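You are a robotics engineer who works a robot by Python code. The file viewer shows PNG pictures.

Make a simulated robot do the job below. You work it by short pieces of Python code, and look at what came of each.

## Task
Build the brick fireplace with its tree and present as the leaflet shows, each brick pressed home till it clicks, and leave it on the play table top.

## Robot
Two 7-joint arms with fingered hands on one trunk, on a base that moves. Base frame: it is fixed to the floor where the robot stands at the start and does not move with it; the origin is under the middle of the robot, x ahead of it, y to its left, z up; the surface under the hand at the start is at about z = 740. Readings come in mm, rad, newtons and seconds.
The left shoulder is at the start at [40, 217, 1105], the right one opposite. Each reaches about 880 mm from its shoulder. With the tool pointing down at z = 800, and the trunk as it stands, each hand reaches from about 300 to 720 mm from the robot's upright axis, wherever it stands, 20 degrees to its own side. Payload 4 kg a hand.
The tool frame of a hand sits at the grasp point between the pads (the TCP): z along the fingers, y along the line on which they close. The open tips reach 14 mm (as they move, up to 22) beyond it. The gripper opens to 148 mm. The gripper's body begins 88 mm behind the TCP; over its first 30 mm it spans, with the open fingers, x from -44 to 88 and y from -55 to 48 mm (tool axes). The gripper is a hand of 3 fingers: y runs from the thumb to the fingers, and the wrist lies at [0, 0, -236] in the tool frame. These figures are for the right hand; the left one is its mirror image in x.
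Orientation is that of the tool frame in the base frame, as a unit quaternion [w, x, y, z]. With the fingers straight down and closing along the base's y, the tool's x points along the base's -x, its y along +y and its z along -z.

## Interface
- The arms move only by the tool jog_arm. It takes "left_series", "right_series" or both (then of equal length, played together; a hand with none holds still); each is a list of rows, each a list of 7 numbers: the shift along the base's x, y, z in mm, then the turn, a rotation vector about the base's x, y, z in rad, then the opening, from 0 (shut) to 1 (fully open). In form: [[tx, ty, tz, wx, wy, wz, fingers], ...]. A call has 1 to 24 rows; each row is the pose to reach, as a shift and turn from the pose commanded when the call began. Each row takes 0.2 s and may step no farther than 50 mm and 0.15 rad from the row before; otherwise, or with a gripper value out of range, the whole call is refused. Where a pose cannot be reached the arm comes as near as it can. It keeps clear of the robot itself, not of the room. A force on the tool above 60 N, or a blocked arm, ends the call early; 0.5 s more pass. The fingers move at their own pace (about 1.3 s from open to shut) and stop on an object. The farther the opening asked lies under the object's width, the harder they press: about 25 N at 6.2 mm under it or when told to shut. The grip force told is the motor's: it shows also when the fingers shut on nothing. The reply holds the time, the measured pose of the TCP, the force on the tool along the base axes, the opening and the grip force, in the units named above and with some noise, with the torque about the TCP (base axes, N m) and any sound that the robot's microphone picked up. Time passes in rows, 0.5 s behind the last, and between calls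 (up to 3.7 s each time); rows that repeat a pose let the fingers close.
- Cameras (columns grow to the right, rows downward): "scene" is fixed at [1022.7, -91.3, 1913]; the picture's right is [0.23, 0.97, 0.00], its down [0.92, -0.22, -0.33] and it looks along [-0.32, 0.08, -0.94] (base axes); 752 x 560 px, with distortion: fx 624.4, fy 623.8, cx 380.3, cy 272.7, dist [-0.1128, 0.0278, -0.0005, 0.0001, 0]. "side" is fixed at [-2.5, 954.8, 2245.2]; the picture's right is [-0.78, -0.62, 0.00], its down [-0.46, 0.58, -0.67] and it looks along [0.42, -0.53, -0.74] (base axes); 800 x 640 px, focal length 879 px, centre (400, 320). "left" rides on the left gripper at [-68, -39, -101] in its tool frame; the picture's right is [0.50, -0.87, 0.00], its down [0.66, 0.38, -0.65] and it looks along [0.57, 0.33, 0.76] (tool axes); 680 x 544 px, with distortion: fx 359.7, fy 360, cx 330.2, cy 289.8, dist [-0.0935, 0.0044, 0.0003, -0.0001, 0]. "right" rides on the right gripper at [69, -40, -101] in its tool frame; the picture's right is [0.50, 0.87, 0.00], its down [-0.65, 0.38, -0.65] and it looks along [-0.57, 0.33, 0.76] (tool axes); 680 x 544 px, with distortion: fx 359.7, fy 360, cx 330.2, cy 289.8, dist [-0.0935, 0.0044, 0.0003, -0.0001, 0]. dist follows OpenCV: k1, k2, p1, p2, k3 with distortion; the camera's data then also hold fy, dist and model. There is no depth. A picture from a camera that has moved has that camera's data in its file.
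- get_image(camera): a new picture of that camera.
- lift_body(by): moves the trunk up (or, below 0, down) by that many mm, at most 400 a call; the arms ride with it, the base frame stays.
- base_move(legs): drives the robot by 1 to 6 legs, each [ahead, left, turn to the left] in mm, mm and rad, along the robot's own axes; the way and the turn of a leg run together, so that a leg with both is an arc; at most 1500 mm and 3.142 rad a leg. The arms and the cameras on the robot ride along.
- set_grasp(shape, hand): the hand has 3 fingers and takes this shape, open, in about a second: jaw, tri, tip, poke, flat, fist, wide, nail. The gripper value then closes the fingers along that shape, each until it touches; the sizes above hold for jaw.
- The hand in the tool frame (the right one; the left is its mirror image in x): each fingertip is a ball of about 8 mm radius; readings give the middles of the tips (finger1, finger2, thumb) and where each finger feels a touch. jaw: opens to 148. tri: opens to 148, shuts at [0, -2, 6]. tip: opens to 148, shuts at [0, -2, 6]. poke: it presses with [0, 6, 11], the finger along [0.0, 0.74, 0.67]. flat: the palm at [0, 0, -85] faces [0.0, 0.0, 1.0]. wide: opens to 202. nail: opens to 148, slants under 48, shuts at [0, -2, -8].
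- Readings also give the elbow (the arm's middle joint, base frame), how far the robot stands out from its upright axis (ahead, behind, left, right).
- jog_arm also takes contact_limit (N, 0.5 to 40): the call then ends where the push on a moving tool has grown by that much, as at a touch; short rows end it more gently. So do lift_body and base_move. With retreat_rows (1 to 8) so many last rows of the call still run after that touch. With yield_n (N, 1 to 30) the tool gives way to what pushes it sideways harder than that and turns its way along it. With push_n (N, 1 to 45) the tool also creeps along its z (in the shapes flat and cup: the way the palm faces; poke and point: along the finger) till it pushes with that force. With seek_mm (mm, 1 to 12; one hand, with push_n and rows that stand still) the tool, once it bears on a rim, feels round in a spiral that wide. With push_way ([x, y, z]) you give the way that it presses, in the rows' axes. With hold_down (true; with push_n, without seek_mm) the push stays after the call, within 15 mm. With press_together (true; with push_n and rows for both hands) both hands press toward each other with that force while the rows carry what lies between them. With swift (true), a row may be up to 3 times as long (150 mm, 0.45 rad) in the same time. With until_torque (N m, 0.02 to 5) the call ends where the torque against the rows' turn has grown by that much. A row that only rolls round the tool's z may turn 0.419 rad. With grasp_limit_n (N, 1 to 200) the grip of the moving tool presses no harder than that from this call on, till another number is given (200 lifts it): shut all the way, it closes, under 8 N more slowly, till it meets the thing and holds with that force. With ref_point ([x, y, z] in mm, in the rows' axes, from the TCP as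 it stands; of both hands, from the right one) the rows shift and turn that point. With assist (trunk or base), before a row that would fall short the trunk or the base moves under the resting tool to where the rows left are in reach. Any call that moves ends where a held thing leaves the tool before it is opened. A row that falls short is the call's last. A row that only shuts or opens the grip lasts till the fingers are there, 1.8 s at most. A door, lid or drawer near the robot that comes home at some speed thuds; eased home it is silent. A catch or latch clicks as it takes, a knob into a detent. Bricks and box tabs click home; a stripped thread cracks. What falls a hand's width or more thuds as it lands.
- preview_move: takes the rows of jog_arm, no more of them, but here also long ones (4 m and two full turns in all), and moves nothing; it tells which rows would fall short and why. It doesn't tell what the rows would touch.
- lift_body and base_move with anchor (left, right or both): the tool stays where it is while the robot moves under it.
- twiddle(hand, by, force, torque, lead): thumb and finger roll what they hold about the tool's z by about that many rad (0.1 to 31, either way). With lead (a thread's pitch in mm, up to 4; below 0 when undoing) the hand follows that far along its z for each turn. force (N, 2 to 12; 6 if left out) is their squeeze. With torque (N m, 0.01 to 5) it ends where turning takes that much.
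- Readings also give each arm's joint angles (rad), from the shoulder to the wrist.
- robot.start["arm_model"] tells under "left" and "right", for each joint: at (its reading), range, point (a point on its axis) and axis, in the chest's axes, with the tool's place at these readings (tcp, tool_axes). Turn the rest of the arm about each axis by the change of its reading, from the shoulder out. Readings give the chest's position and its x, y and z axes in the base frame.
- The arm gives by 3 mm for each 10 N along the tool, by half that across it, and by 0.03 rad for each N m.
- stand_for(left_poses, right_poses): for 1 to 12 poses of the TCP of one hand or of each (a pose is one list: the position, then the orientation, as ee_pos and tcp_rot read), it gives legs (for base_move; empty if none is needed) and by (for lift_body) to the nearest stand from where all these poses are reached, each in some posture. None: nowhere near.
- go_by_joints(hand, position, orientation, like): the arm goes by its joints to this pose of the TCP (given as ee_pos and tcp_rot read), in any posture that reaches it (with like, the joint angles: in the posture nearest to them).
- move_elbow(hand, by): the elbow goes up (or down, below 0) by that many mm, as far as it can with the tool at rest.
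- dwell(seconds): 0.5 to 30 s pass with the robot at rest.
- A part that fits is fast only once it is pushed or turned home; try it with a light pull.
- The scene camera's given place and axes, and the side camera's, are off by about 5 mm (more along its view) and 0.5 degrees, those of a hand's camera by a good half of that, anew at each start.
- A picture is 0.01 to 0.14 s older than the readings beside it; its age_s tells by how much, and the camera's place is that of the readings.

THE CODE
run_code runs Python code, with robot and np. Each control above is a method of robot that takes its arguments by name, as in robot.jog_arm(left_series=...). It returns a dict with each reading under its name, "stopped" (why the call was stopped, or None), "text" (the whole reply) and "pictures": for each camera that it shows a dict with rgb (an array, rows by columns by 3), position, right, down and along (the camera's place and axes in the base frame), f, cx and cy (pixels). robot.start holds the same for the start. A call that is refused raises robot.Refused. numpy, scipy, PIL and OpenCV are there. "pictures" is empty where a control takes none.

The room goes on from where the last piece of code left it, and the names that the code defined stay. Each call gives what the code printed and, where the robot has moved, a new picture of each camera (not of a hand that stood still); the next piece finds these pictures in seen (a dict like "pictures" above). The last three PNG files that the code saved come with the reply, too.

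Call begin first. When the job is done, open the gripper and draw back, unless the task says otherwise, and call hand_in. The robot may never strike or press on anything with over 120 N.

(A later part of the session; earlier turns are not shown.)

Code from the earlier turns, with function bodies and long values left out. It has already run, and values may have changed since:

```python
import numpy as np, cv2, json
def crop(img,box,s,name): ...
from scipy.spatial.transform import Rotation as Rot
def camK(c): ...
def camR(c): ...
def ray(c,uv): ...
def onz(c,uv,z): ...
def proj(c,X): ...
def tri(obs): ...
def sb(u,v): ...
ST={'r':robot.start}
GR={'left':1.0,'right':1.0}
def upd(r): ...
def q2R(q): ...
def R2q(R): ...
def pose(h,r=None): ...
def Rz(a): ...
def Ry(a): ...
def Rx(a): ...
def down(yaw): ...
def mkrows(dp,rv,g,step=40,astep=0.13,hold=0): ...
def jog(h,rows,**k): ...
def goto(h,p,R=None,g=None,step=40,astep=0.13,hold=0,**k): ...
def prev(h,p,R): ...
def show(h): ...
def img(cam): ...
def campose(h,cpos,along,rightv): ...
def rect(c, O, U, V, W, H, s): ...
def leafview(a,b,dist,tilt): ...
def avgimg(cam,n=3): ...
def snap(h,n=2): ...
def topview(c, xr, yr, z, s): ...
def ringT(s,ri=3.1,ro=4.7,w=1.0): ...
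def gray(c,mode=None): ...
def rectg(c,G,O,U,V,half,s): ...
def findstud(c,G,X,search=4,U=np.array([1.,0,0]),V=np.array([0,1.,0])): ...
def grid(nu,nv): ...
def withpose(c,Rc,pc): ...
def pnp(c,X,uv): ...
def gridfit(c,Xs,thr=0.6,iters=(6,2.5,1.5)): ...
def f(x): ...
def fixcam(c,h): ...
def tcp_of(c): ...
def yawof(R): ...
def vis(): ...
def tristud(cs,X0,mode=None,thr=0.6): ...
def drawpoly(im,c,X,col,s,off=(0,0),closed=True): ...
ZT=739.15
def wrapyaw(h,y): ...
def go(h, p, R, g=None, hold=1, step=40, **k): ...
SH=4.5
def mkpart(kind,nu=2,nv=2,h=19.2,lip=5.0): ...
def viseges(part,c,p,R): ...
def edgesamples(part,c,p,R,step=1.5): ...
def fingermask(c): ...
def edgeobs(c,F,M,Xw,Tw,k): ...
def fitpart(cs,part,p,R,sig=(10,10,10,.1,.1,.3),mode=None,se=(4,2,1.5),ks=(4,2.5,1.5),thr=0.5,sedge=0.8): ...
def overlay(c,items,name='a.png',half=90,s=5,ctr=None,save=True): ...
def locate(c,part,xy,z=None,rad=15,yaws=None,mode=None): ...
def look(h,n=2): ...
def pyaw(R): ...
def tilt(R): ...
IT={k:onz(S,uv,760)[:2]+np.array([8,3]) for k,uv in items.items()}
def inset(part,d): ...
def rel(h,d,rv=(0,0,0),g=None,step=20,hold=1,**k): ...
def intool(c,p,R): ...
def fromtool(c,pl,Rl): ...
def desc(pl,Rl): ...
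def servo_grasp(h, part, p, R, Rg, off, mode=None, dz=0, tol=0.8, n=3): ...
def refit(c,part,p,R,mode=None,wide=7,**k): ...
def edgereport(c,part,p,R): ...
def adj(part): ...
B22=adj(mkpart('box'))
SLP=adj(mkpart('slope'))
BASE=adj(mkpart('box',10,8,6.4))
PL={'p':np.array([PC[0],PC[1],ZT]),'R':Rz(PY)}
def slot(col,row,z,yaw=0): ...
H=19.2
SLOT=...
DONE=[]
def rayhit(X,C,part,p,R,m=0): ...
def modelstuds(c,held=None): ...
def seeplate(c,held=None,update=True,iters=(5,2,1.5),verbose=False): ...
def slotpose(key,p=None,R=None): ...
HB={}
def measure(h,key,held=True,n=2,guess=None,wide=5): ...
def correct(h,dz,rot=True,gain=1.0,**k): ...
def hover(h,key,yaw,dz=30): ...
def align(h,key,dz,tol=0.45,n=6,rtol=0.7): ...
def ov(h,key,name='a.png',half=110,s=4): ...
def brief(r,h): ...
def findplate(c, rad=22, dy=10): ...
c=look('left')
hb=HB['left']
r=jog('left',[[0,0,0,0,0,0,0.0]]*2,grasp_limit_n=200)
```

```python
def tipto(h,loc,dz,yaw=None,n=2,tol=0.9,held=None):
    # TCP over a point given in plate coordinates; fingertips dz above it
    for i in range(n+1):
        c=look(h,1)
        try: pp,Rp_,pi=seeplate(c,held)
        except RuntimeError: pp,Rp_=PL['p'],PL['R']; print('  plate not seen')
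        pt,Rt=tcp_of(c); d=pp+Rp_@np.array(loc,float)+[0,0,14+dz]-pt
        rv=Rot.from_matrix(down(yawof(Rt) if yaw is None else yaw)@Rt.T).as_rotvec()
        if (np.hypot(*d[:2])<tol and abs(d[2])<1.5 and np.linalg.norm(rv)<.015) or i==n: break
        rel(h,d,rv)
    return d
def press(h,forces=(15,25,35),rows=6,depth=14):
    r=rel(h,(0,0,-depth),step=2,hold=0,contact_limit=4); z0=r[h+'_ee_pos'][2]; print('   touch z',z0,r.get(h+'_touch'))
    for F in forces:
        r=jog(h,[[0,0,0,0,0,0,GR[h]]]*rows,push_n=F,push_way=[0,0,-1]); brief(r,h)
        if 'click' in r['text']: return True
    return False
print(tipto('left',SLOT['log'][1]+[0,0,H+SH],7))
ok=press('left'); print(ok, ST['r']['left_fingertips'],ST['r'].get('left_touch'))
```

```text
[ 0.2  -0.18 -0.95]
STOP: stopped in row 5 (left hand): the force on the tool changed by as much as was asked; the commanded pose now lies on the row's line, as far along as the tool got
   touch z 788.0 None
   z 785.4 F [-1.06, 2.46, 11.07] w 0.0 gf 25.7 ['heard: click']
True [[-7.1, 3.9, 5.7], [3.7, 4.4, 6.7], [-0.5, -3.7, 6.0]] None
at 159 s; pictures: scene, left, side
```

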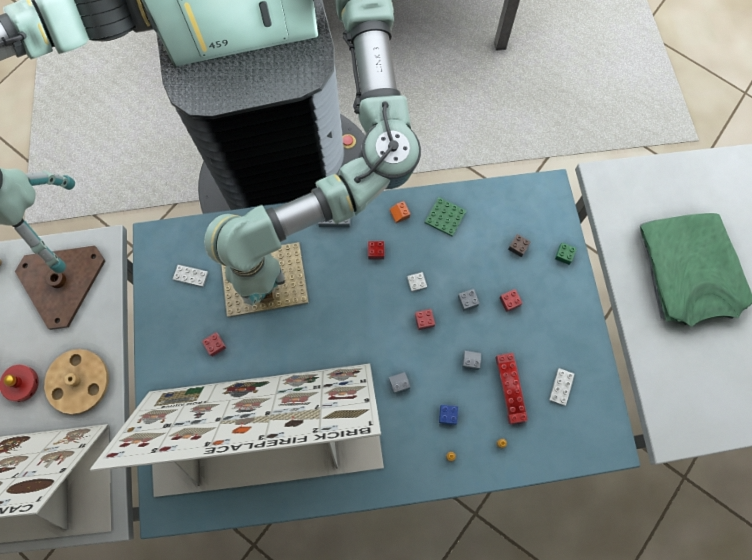

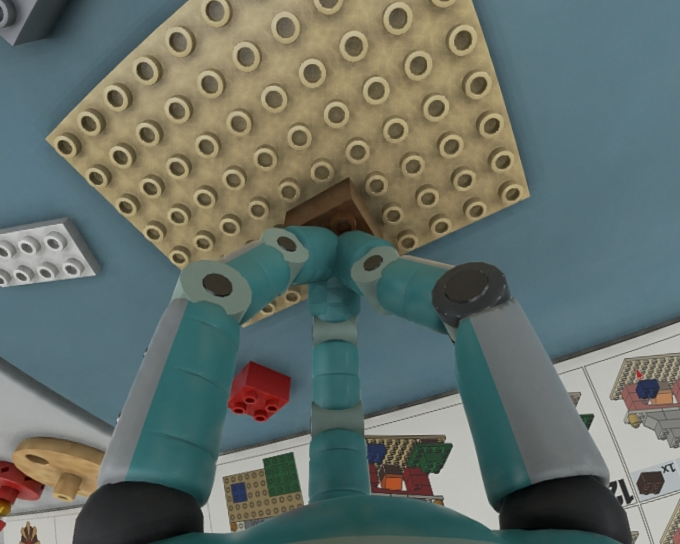

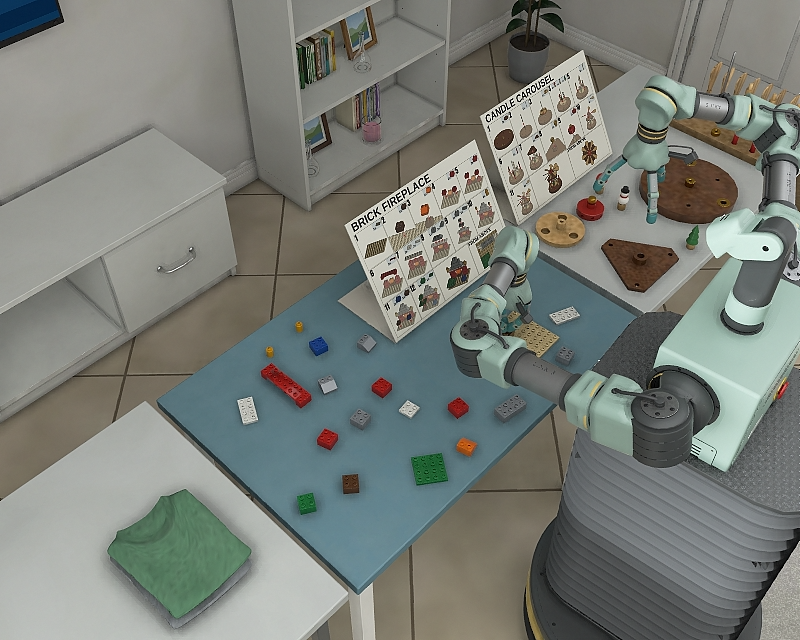

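```python
r=jog('left',[[0,0,0,0,0,0,0]]*5,push_n=20,push_way=[0,0,-1]); brief(r,'left')
rel('left',(0,0,22),step=8); jog('left',[[0,0,0,0,0,0,0.5]]*2)
HB['left']['gz']=0
measure('left','log',held=False,guess=slotpose('log')); DONE.append('log')
rel('left',(0,0,40))
go('left',[*IT['orange'],815],down(90),g=0.5); show('left')
c=look('left'); p,R,info=locate(c,SLP,IT['orange'],yaws=np.arange(0,360,2),mode=(1,0,0)); print(p,pyaw(R),info)
overlay(c,[(SLP,p,R)],half=60,s=6);
```

```text
z 785.2 F [-2.63, 4.26, 19.49] w 0.0 gf 24.7 []
 err uvz [ 0.25  0.03 -0.65] rot [-0.5  -0.16 -0.39] | b 4 0.18 135 0.24 | pl 54 0.11 [1.9, 0.5, 0.4] 0.06 
left pos [519.3  77.5 814.4] yaw 90.00 z [0.004, -0.004, -1.0] F [0.4, 0.6, 0.4] T [-0.03, 0.01, 0.06] w 72.9 gf 0.1 J [1.576, 0.925, -1.733, 2.248, -2.218, 1.728, 0.803]
[521.8   75.75 739.75] 10.079226985163249 {'ns': 2, 'srms': 0.04, 'ne': 157, 'emed': 0.23, 'q': 0.7, 'sc': 0.47}
at 166 s; pictures: scene, left, side, a.png
```

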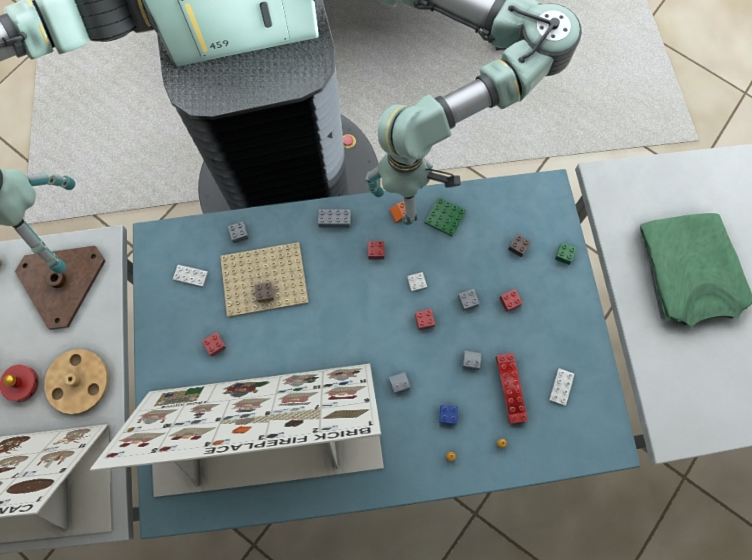

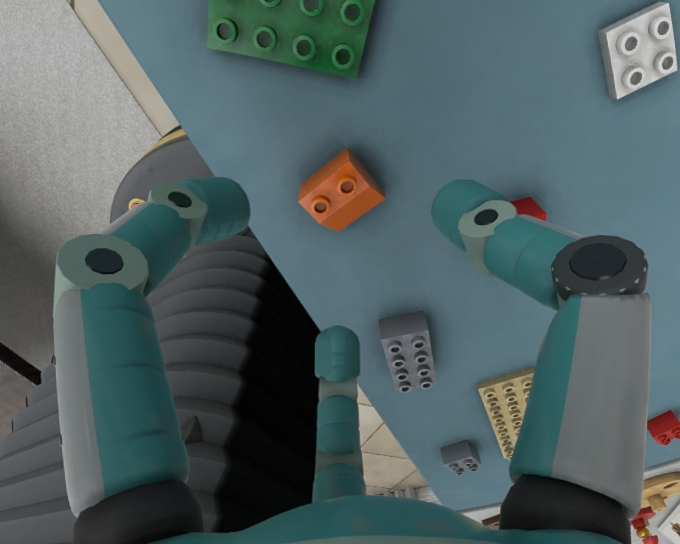

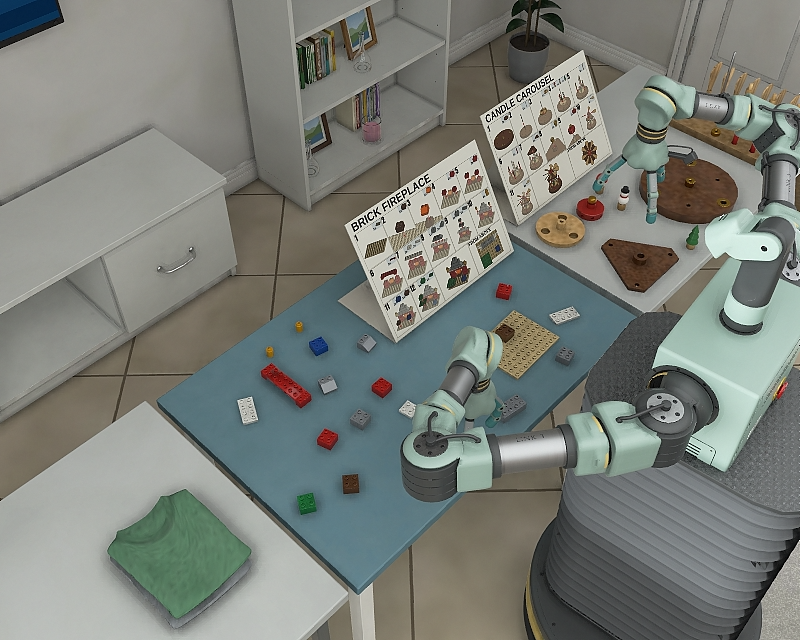

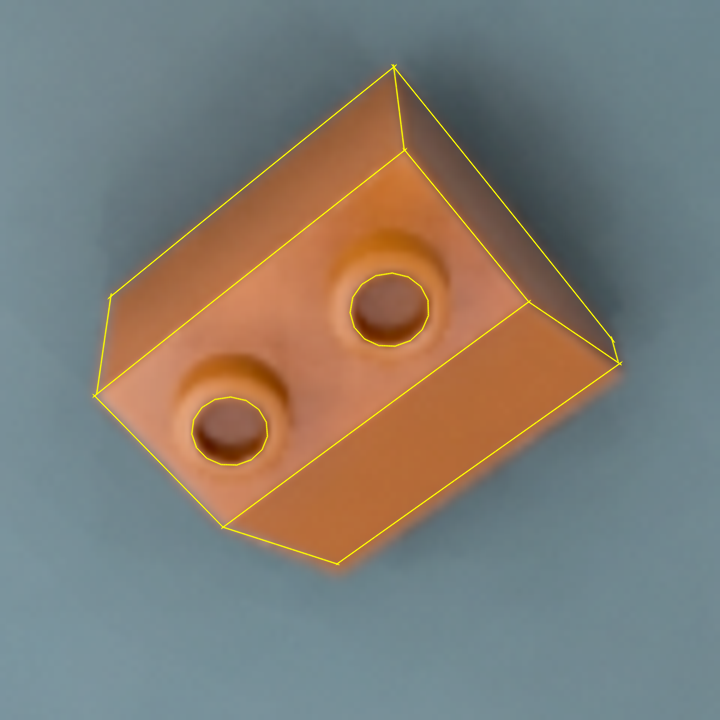

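```python
for lip in (5.5,6,6.4,7):
    print(lip,fitpart(c,adj(mkpart('slope',lip=lip)),p,R,sig=(10,10,10,.003,.003,.3),mode=(1,0,0))[::2])
SLP=adj(mkpart('slope',lip=6.4))
for k in ('flame','sL','sR'): SLOT[k]=(SLP,*SLOT[k][1:])
go('left',p+[0,0,50],down(pyaw(R)),g=0.5); show('left')
p,R=servo_grasp('left',SLP,p,R,down(0),(0,0,24),mode=(1,0,0),n=1)
r=rel('left',(0,0,-14),step=1,hold=0,contact_limit=2); brief(r,'left')
r=jog('left',[[0,0,0,0,0,0,0.5]]*5,push_n=2,push_way=[0,0,-1]); brief(r,'left'); print(r['left_fingertips'],r.get('left_touch'))
c=look('left'); p,R,info=fitpart(c,SLP,p,R,sig=(10,10,10,.003,.003,.3),mode=(1,0,0)); print(p,desc(*intool(c,p,R)),info)
overlay(c,[(SLP,p,R)],half=80,s=5);
rel('left',(0,0,15));
```

```text
5.5 (array([521.88,  75.81, 740.07]), {'ns': 2, 'srms': 0.05, 'ne': 161, 'emed': 0.22, 'q': 0.7})
6 (array([521.89,  75.81, 740.06]), {'ns': 2, 'srms': 0.04, 'ne': 161, 'emed': 0.2, 'q': 0.7})
6.4 (array([521.89,  75.8 , 740.  ]), {'ns': 2, 'srms': 0.04, 'ne': 161, 'emed': 0.18, 'q': 0.7})
7 (array([521.87,  75.75, 739.76]), {'ns': 2, 'srms': 0.04, 'ne': 162, 'emed': 0.15, 'q': 0.7})
left pos [522.2  73.6 789.6] yaw 10.56 z [0.004, 0.002, -1.0] F [0.3, -0.5, -0.9] T [0.01, 0.0, 0.01] w 72.9 gf 0.0 J [1.67, 0.874, -1.95, 2.225, -2.18, 1.532, -0.473]
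  servo [ -0.03   1.4  -26.26] [-0.14  0.28 -0.47] {'ns': 2, 'srms': 0.04, 'ne': 140, 'emed': 0.18, 'q': 0.72}
STOP: stopped in row 10 (left hand): the force on the tool changed by as much as was asked; the commanded pose now lies on the row's line, as far along as the tool got
   z 756.3 F [-0.4, 0.1, -0.3] w 73.1 gf 0.1 ["stopped in row 10 (left hand): the force on the tool changed by as much as was asked; the commanded pose now lies on the row's line, as far along as the tool got"]
   z 756.1 F [0.08, -0.26, 1.83] w 73.1 gf 0.1 []
[[-38.5, 22.4, 6.2], [39.1, 22.2, 6.0], [-0.6, -45.4, 5.5]] [[-39.0, 23.7, 15.3], [39.3, 23.1, 15.2], None]
[520.46  75.97 739.34] in tool [ 0.03 -0.07 16.27] yaw -0.1 tilt [-0.03  0.24] {'ns': 2, 'srms': 0.1, 'ne': 138, 'emed': 0.21, 'q': 0.73}
at 175 s; pictures: scene, left, side, a.png
```

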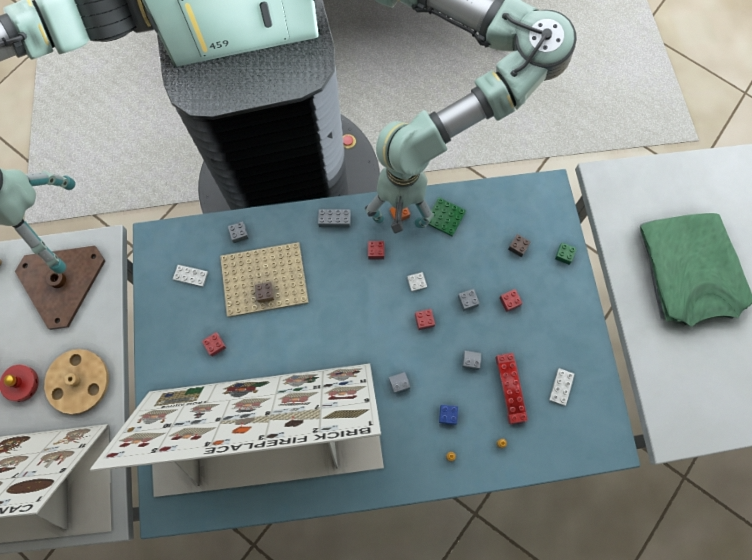

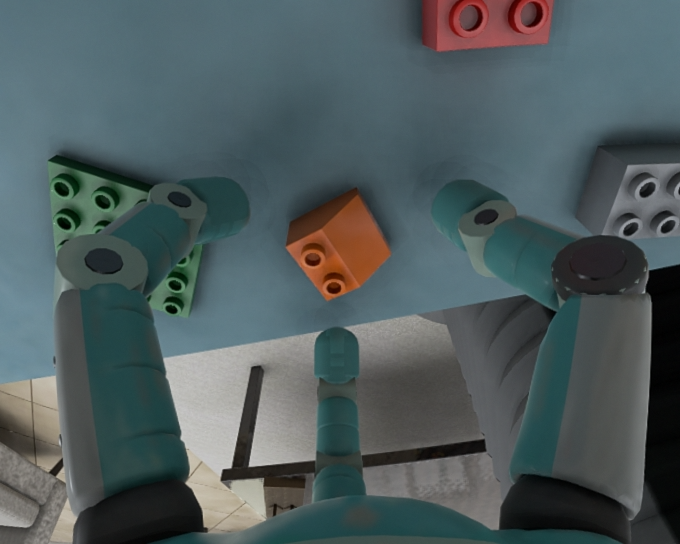

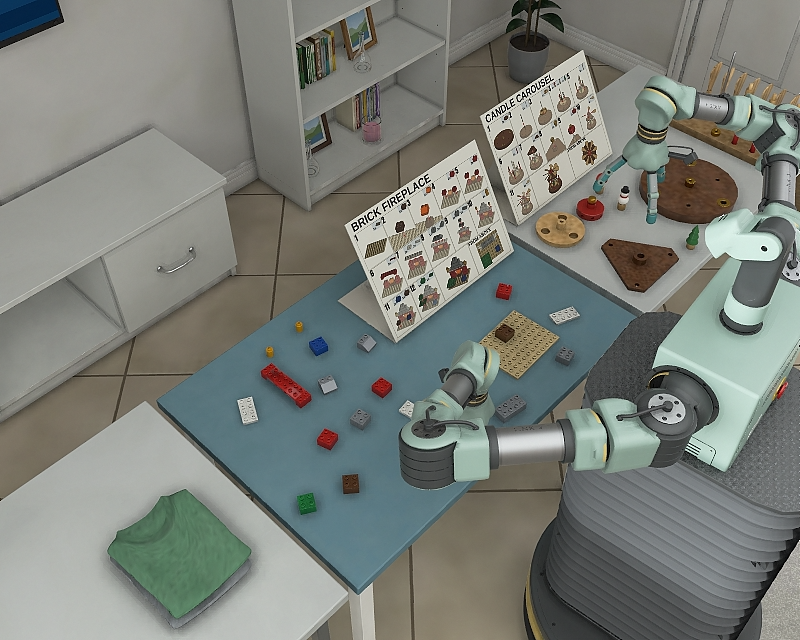

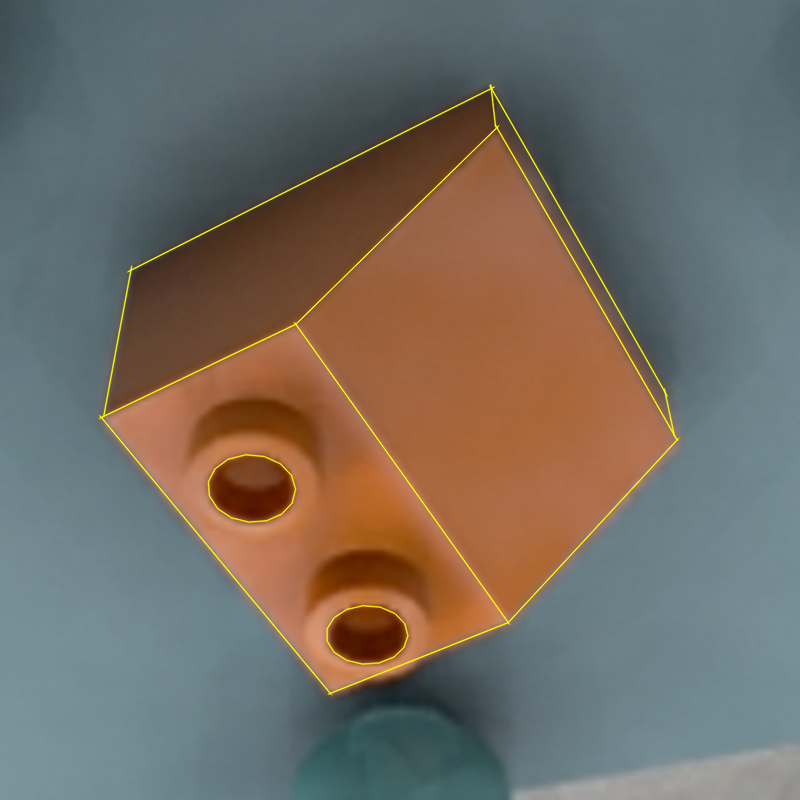

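```python
TIP=16.3
SLP=adj(mkpart('slope',lip=6.6))
for k in ('flame','sL','sR'): SLOT[k]=(SLP,*SLOT[k][1:])
def close(h,lim,n=3):
    r=jog(h,[[0,0,0,0,0,0,0]]*n,grasp_limit_n=lim); print('   closed w',r[h+'_grip_width'],'gf',r[h+'_grip_force'],'F',r.get(h+'_mean force'),'tips',r[h+'_fingertips'],'touch',r.get(h+'_touch')); return r
def inhand(h,part,wide=7,ret=False):
    hb=HB[h]; c=look(h); p,R,info=refit(c,part,*fromtool(c,hb['pl'],hb['Rl']),mode=hb.get('mode'),wide=wide,**hb.get('kw',{})); hb['pl'],hb['Rl']=intool(c,p,R); hb.update(c=c,p=p,R=R)
    print('  ',desc(hb['pl'],hb['Rl']),info); return p,R
jog('left',[[0,0,0,0,0,0,0.4]]*2)
p,R=servo_grasp('left',SLP,p,R,down(0),(0,-2,TIP+0.8),mode=(1,0,0),tol=0.6,n=4)
c=look('left'); p,R,info=fitpart(c,SLP,p,R,sig=(10,10,10,.003,.003,.3),mode=(1,0,0)); pl,Rl=intool(c,p,R); print(desc(pl,Rl))
HB['left']=dict(pl=pl,Rl=Rl,mode=(1,0,0))
close('left',8); inhand('left',SLP)
rel('left',(0,0,8),step=4); inhand('left',SLP)
upd(robot.dwell(seconds=2)); p,R=inhand('left',SLP)
overlay(HB['left']['c'],[(SLP,p,R)],half=90,s=4);
```

```text
servo [ -0.38  -2.56 -12.9 ] [-0.12  0.19  0.03] {'ns': 2, 'srms': 0.07, 'ne': 144, 'emed': 0.16, 'q': 0.73}
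  servo [0.4  0.52 0.19] [-0.01  0.16 -0.16] {'ns': 2, 'srms': 0.08, 'ne': 138, 'emed': 0.19, 'q': 0.73}
  servo [-0.45 -0.2  -0.55] [ 0.33 -0.47  0.48] {'ns': 2, 'srms': 0.08, 'ne': 139, 'emed': 0.16, 'q': 0.72}
  servo [ 0.05  0.53 -0.42] [ 0.    0.02 -0.11] {'ns': 2, 'srms': 0.06, 'ne': 143, 'emed': 0.19, 'q': 0.74}
in tool [-0.34  1.34 16.41] yaw -0.1 tilt [-0.21  0.26]
   closed w 29.3 gf 7.9 F [-0.14, -0.14, 0.75] tips [[-22.5, 11.5, 5.7], [21.2, 10.3, 5.7], [-0.2, -19.6, 4.4]] touch [[-15.4, 11.3, 6.3], [15.7, 10.6, 6.8], [-0.5, -15.2, 9.0]]
   in tool [-0.55  0.45 15.73] yaw -0.7 tilt [-0.41 -1.2 ] {'ns': 2, 'srms': 0.09, 'ne': 118, 'emed': 0.18, 'q': 0.71}
   in tool [-0.95  0.69 16.73] yaw -0.5 tilt [-0.82 -6.58] {'ns': 2, 'srms': 0.05, 'ne': 112, 'emed': 0.16, 'q': 0.73}
   in tool [-0.75  1.19 16.64] yaw -0.4 tilt [-0.49 -6.49] {'ns': 2, 'srms': 0.04, 'ne': 109, 'emed': 0.18, 'q': 0.71}
at 183 s; pictures: scene, left, side, a.png
```

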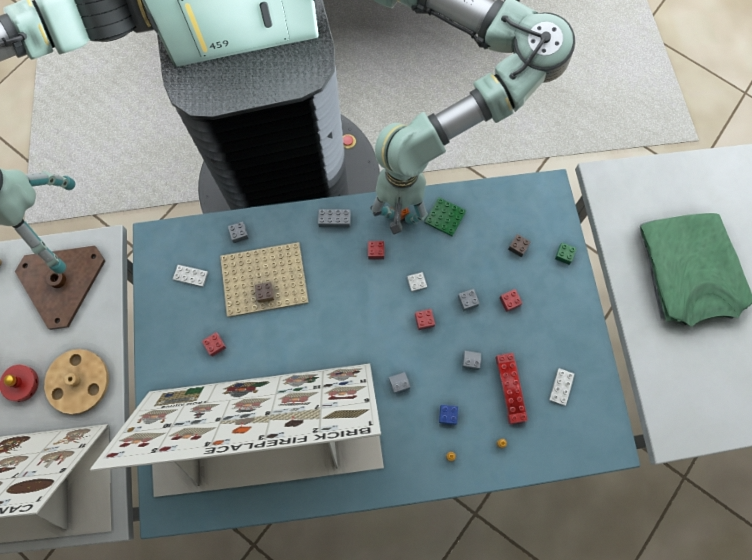

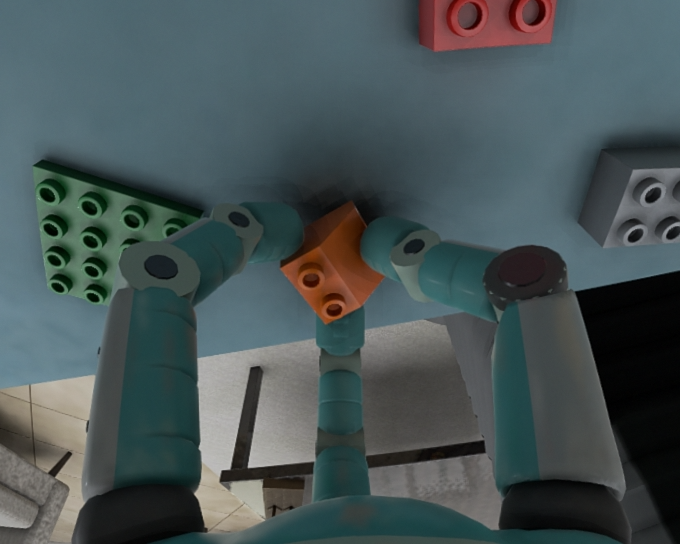

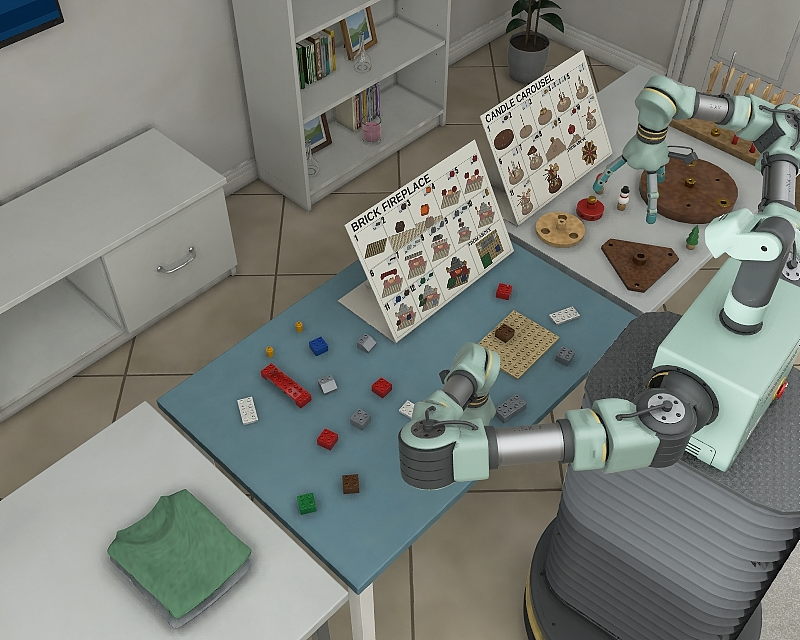

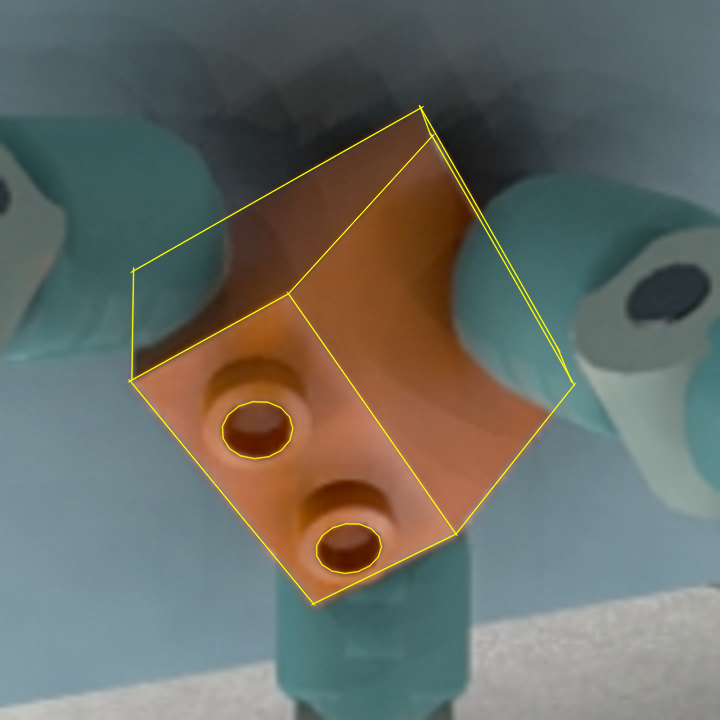

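```python
rel('left',(0,0,80),step=20)
pt,Rt=hover('left','flame',-92,45); go('left',pt,Rt); show('left')
measure('left','flame'); correct('left',20); align('left','flame',7.5); ov('left','flame')
```

```text
left pos [ 631.5 -220.6  828.4] yaw -92.25 z [-0.106, 0.012, -0.994] F [-0.6, -0.3, -0.2] T [0.03, 0.01, 0.01] w 30.0 gf 8.4 J [1.717, -0.035, -1.909, 1.271, -1.709, 1.587, -2.426]
 err uvz [ 0.05  1.58 46.62] rot [ 1.57  0.15 -0.19] | b 2 0.05 104 0.2 | pl 52 0.08 [-1.5, 0.1, 0.5] -0.07 | in tool [-0.84  1.2  16.48] yaw -0.6 tilt [-0.26 -7.59]
 err uvz [-0.44  0.18 20.35] rot [-0.36  0.34  0.01] | b 2 0.05 103 0.22 | pl 46 0.07 [0.5, -0.1, -0.3] -0.09 | in tool [-0.85  1.19 16.47] yaw -0.5 tilt [-0.25 -7.59]
 err uvz [0.51 0.54 7.17] rot [-0.46  0.34  0.05] | b 2 0.07 101 0.22 | pl 44 0.09 [0.1, 0.0, -0.1] 0.12 | in tool [-0.91  1.14 16.37] yaw -0.6 tilt [-0.26 -7.54]
 err uvz [0.07 0.32 6.84] rot [-0.   -0.27  0.02] | b 2 0.06 101 0.26 | pl 44 0.08 [0.0, -0.6, -0.5] 0.06 | in tool [-0.86  1.13 16.41] yaw -0.5 tilt [-0.24 -7.62]
at 191 s; pictures: scene, left, side, a.png
```

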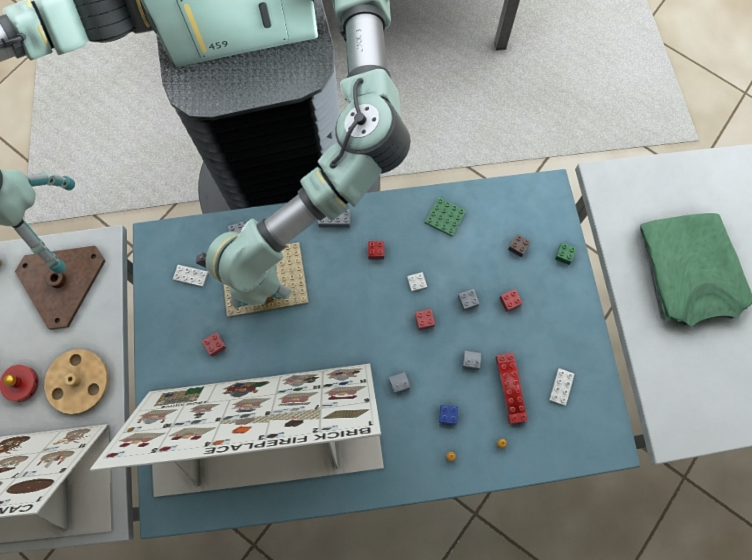

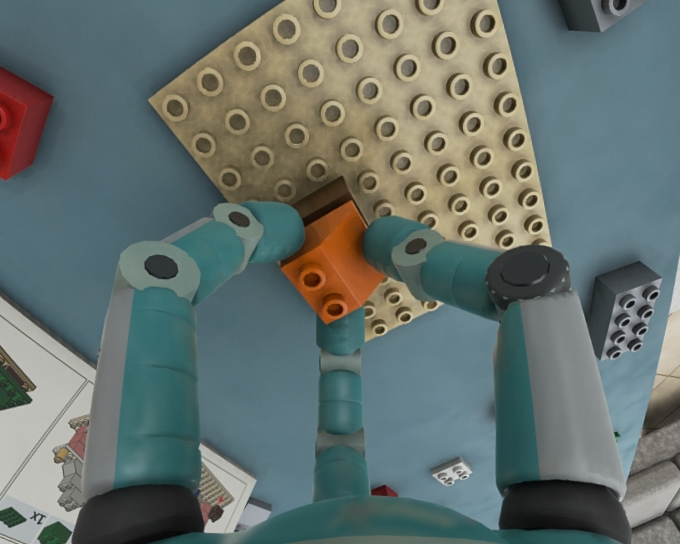

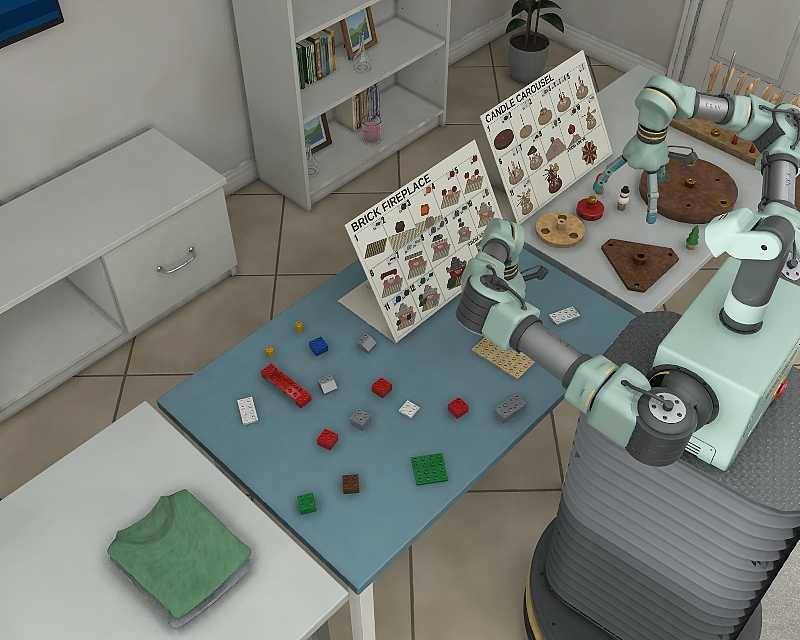

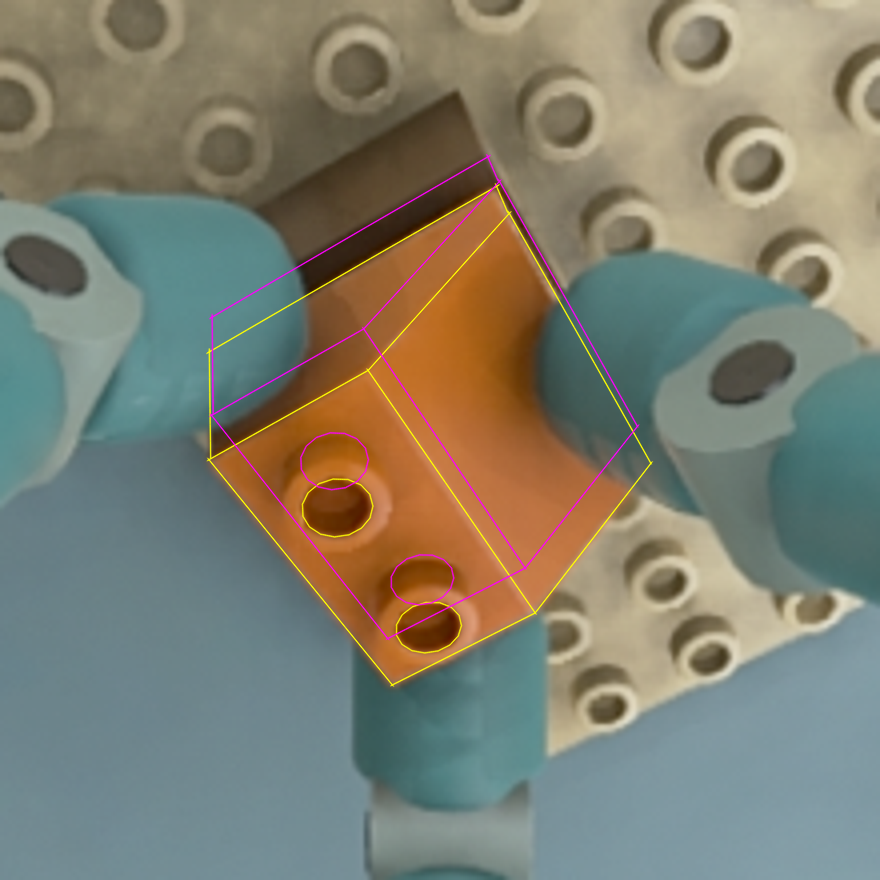

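```python
def quiet(h,rows,**k):
    r=upd(robot.jog_arm(**{h+'_series':rows},**k)); GR[h]=rows[-1][6]
    if r['stopped'] and 'as much as was asked' not in str(r['stopped']): print('STOP:',r['stopped'])
    return r
def brief(r,h):
    skip=('time_s','trunk travel','robot x','stands out','chest ','left_','right_','left joints','right joints')
    ex=[l[:200] if 'as much as was asked' not in l else 'touch' for l in r['text'].split('\n') if not l.startswith(skip)]
    print('   z %.1f'%r[h+'_ee_pos'][2],'F',r.get(h+'_mean force',r[h+'_contact_force']),'w',r[h+'_grip_width'],'gf',r[h+'_grip_force'],ex)
def lower(h,depth,lim=3,step=1.5):
    r=quiet(h,mkrows(np.array([0,0,-depth*1.]),np.zeros(3),GR[h],step),contact_limit=lim); brief(r,h); return r
def push(h,F,rows=5,**k):
    r=quiet(h,[[0,0,0,0,0,0,GR[h]]]*rows,push_n=F,push_way=[0,0,-1],**k); brief(r,h); return r
lower('left',8); measure('left','flame')
push('left',4); measure('left','flame'); ov('left','flame')
```

```text
z 785.3 F [-0.5, -0.3, 0.1] w 30.6 gf 8.0 ['touch']
 err uvz [-0.28  0.2   4.98] rot [-0.11 -0.6  -0.31] | b 2 0.05 101 0.25 | pl 45 0.08 [-0.2, 0.5, -0.3] -0.12 | in tool [-0.76  0.99 16.15] yaw -0.9 tilt [-0.57 -7.55]
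   z 784.8 F [0.16, 0.37, 3.05] w 30.7 gf 7.8 []
 err uvz [-0.36  0.16  4.78] rot [-0.15 -0.98 -0.3 ] | b 2 0.07 101 0.26 | pl 44 0.08 [-0.1, 0.2, -0.3] 0.0 | in tool [-0.71  0.87 15.86] yaw -0.9 tilt [-0.89 -7.43]
at 194 s; pictures: scene, side, a.png
```

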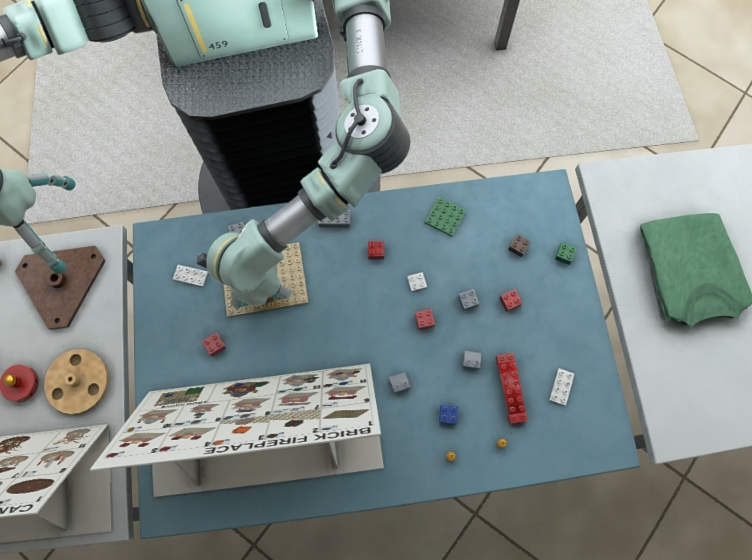

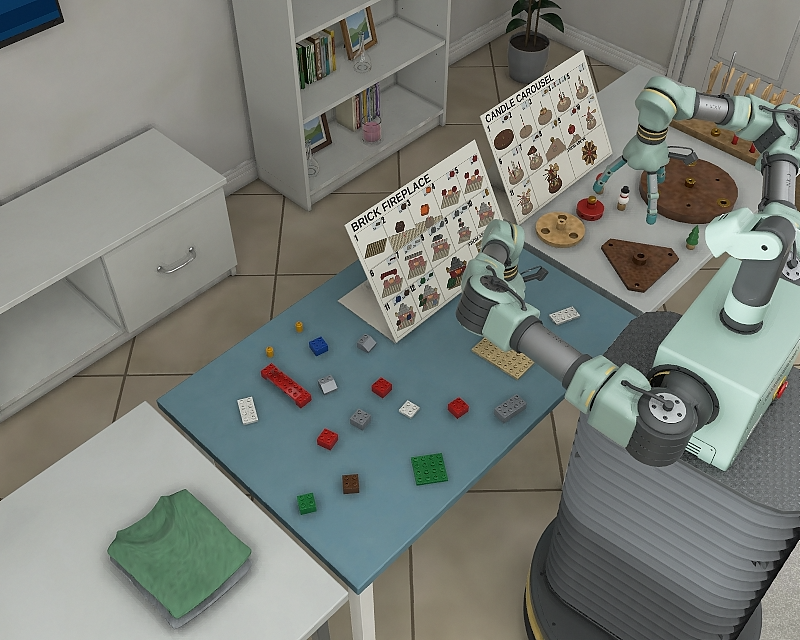

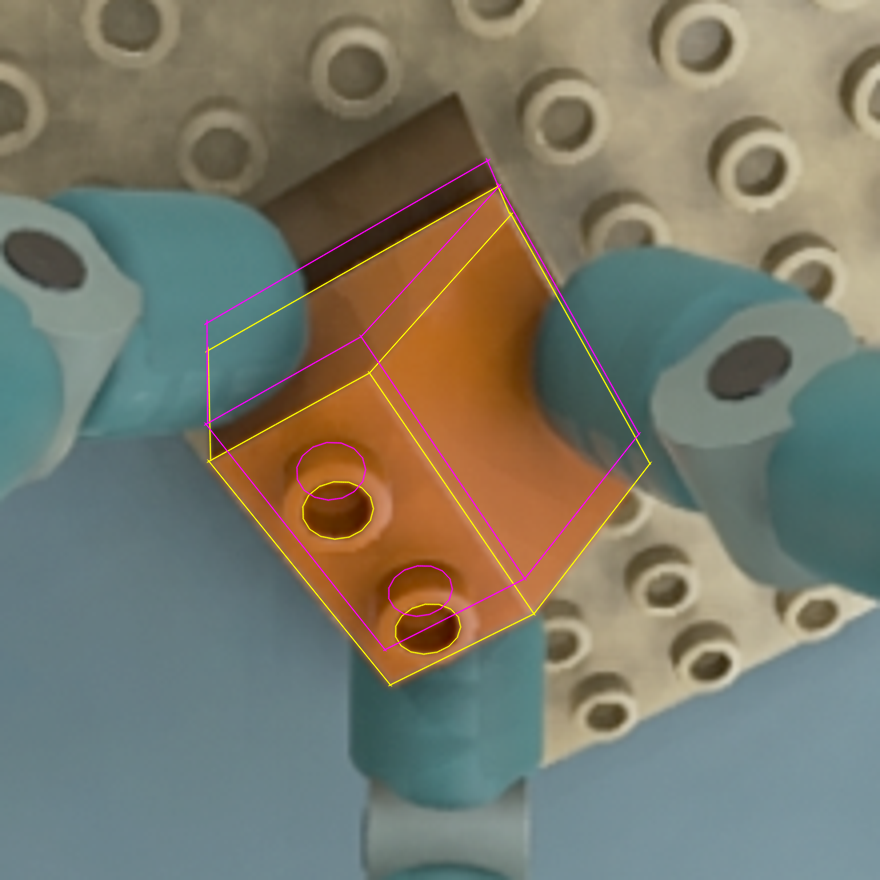

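```python
def slide(h,duv,F=3,n=3,hold=3):
    d=PL['R']@np.array([duv[0],duv[1],0.]); rows=mkrows(d,np.zeros(3),GR[h],np.linalg.norm(d)/n+1e-6,hold=hold)
    r=quiet(h,rows,push_n=F,push_way=[0,0,-1]); brief(r,h); return r
slide('left',(0.9,-0.2)); e,er=measure('left','flame')
if e[2]>4:
    slide('left',(0.6,0)); e,er=measure('left','flame')
ov('left','flame')
```

```text
z 783.8 F [-0.04, 0.74, 2.32] w 30.6 gf 7.8 []
 err uvz [0.37 0.32 3.47] rot [ 0.37  0.08 -0.35] | b 2 0.07 98 0.27 | pl 43 0.08 [0.4, -0.4, -0.7] 0.15 | in tool [-0.23  1.58 16.5 ] yaw -0.8 tilt [ 0.1  -8.01]
at 195 s; pictures: scene, side, a.png
```

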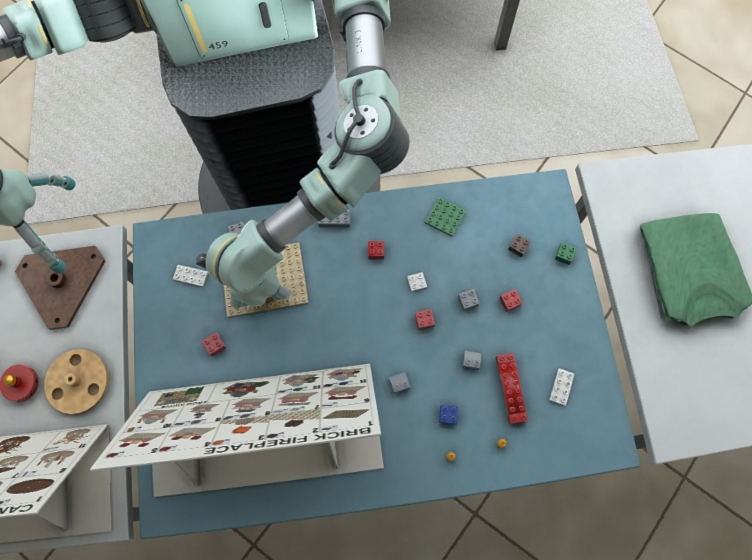

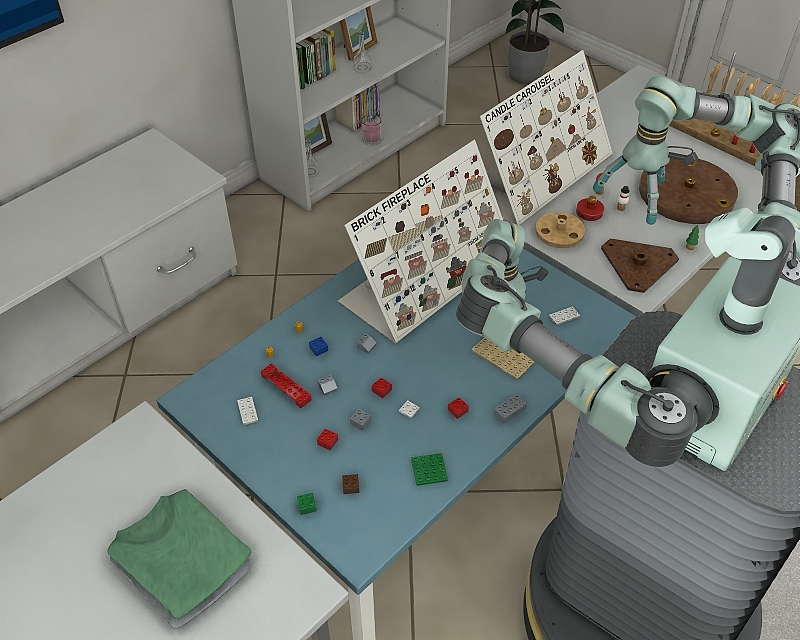

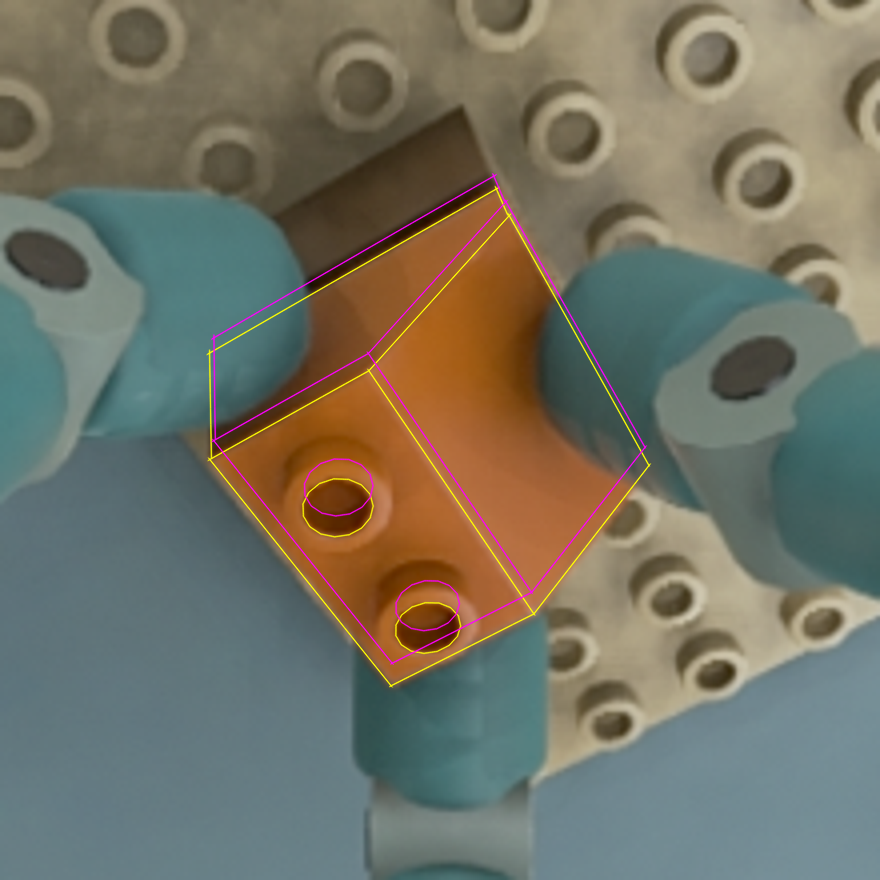

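```python
def release(h,g=0.36,unload=1.2):
    if unload: rel(h,(0,0,unload),hold=0)
    r=jog(h,[[0,0,0,0,0,0,g]]*2); brief(r,h)
def check(h,key,gz=0,wide=4):
    HB[h]['gz']=gz; return measure(h,key,held=False,guess=slotpose(key),wide=wide)
def press(h,forces=(14,20,28),rows=6,depth=14,final=True):
    lower(h,depth,4,2)
    for F in forces:
        r=push(h,F,rows)
        if 'click' in r['text']: return True
    return False
push('left',7); measure('left','flame')
release('left',unload=2); rel('left',(0,0,34),step=12); check('left','flame',3)
jog('left',[[0,0,0,0,0,0,0]]*2,grasp_limit_n=200)
print(tipto('left',SLOT['flame'][1]+[0,3,H+SH+2],8))
ok=press('left'); print(ok,ST['r'].get('left_touch'))
rel('left',(0,0,22),step=8); jog('left',[[0,0,0,0,0,0,0.5]]*2); check('left','flame'); ov('left','flame')
```

```text
z 783.0 F [-0.22, 0.62, 5.66] w 28.9 gf 7.9 []
 err uvz [0.3  0.22 3.07] rot [ 0.21  0.12 -0.  ] | b 2 0.05 104 0.21 | pl 44 0.09 [0.2, -0.0, -0.8] -0.0 | in tool [-0.19  1.38 16.32] yaw -0.5 tilt [ 0.2  -7.86]
   z 782.9 F [-0.13, -0.02, 0.88] w 53.4 gf 0.0 []
 err uvz [ 0.81 -0.24  4.01] rot [-0.5  -0.06 -0.17] | b 2 0.05 129 0.18 | pl 51 0.09 [-0.3, 0.2, -0.1] -0.03 
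[ 0.73 -0.05 -0.95]
   z 806.6 F [-0.3, -0.2, -0.2] w 0.0 gf 25.1 ['touch']
   z 804.3 F [-0.31, 0.73, 10.53] w 0.0 gf 24.8 []
   z 804.0 F [-0.84, 1.06, 18.67] w 0.0 gf 24.7 []
   z 803.8 F [-2.07, 1.9, 26.25] w 0.0 gf 25.2 []
False None
 err uvz [ 0.41 -0.11  2.07] rot [-6.11 -0.44 -0.13] | b 2 0.05 149 0.15 | pl 51 0.08 [1.5, -0.1, -0.3] 0.1
at 212 s; pictures: scene, left, side, a.png
```

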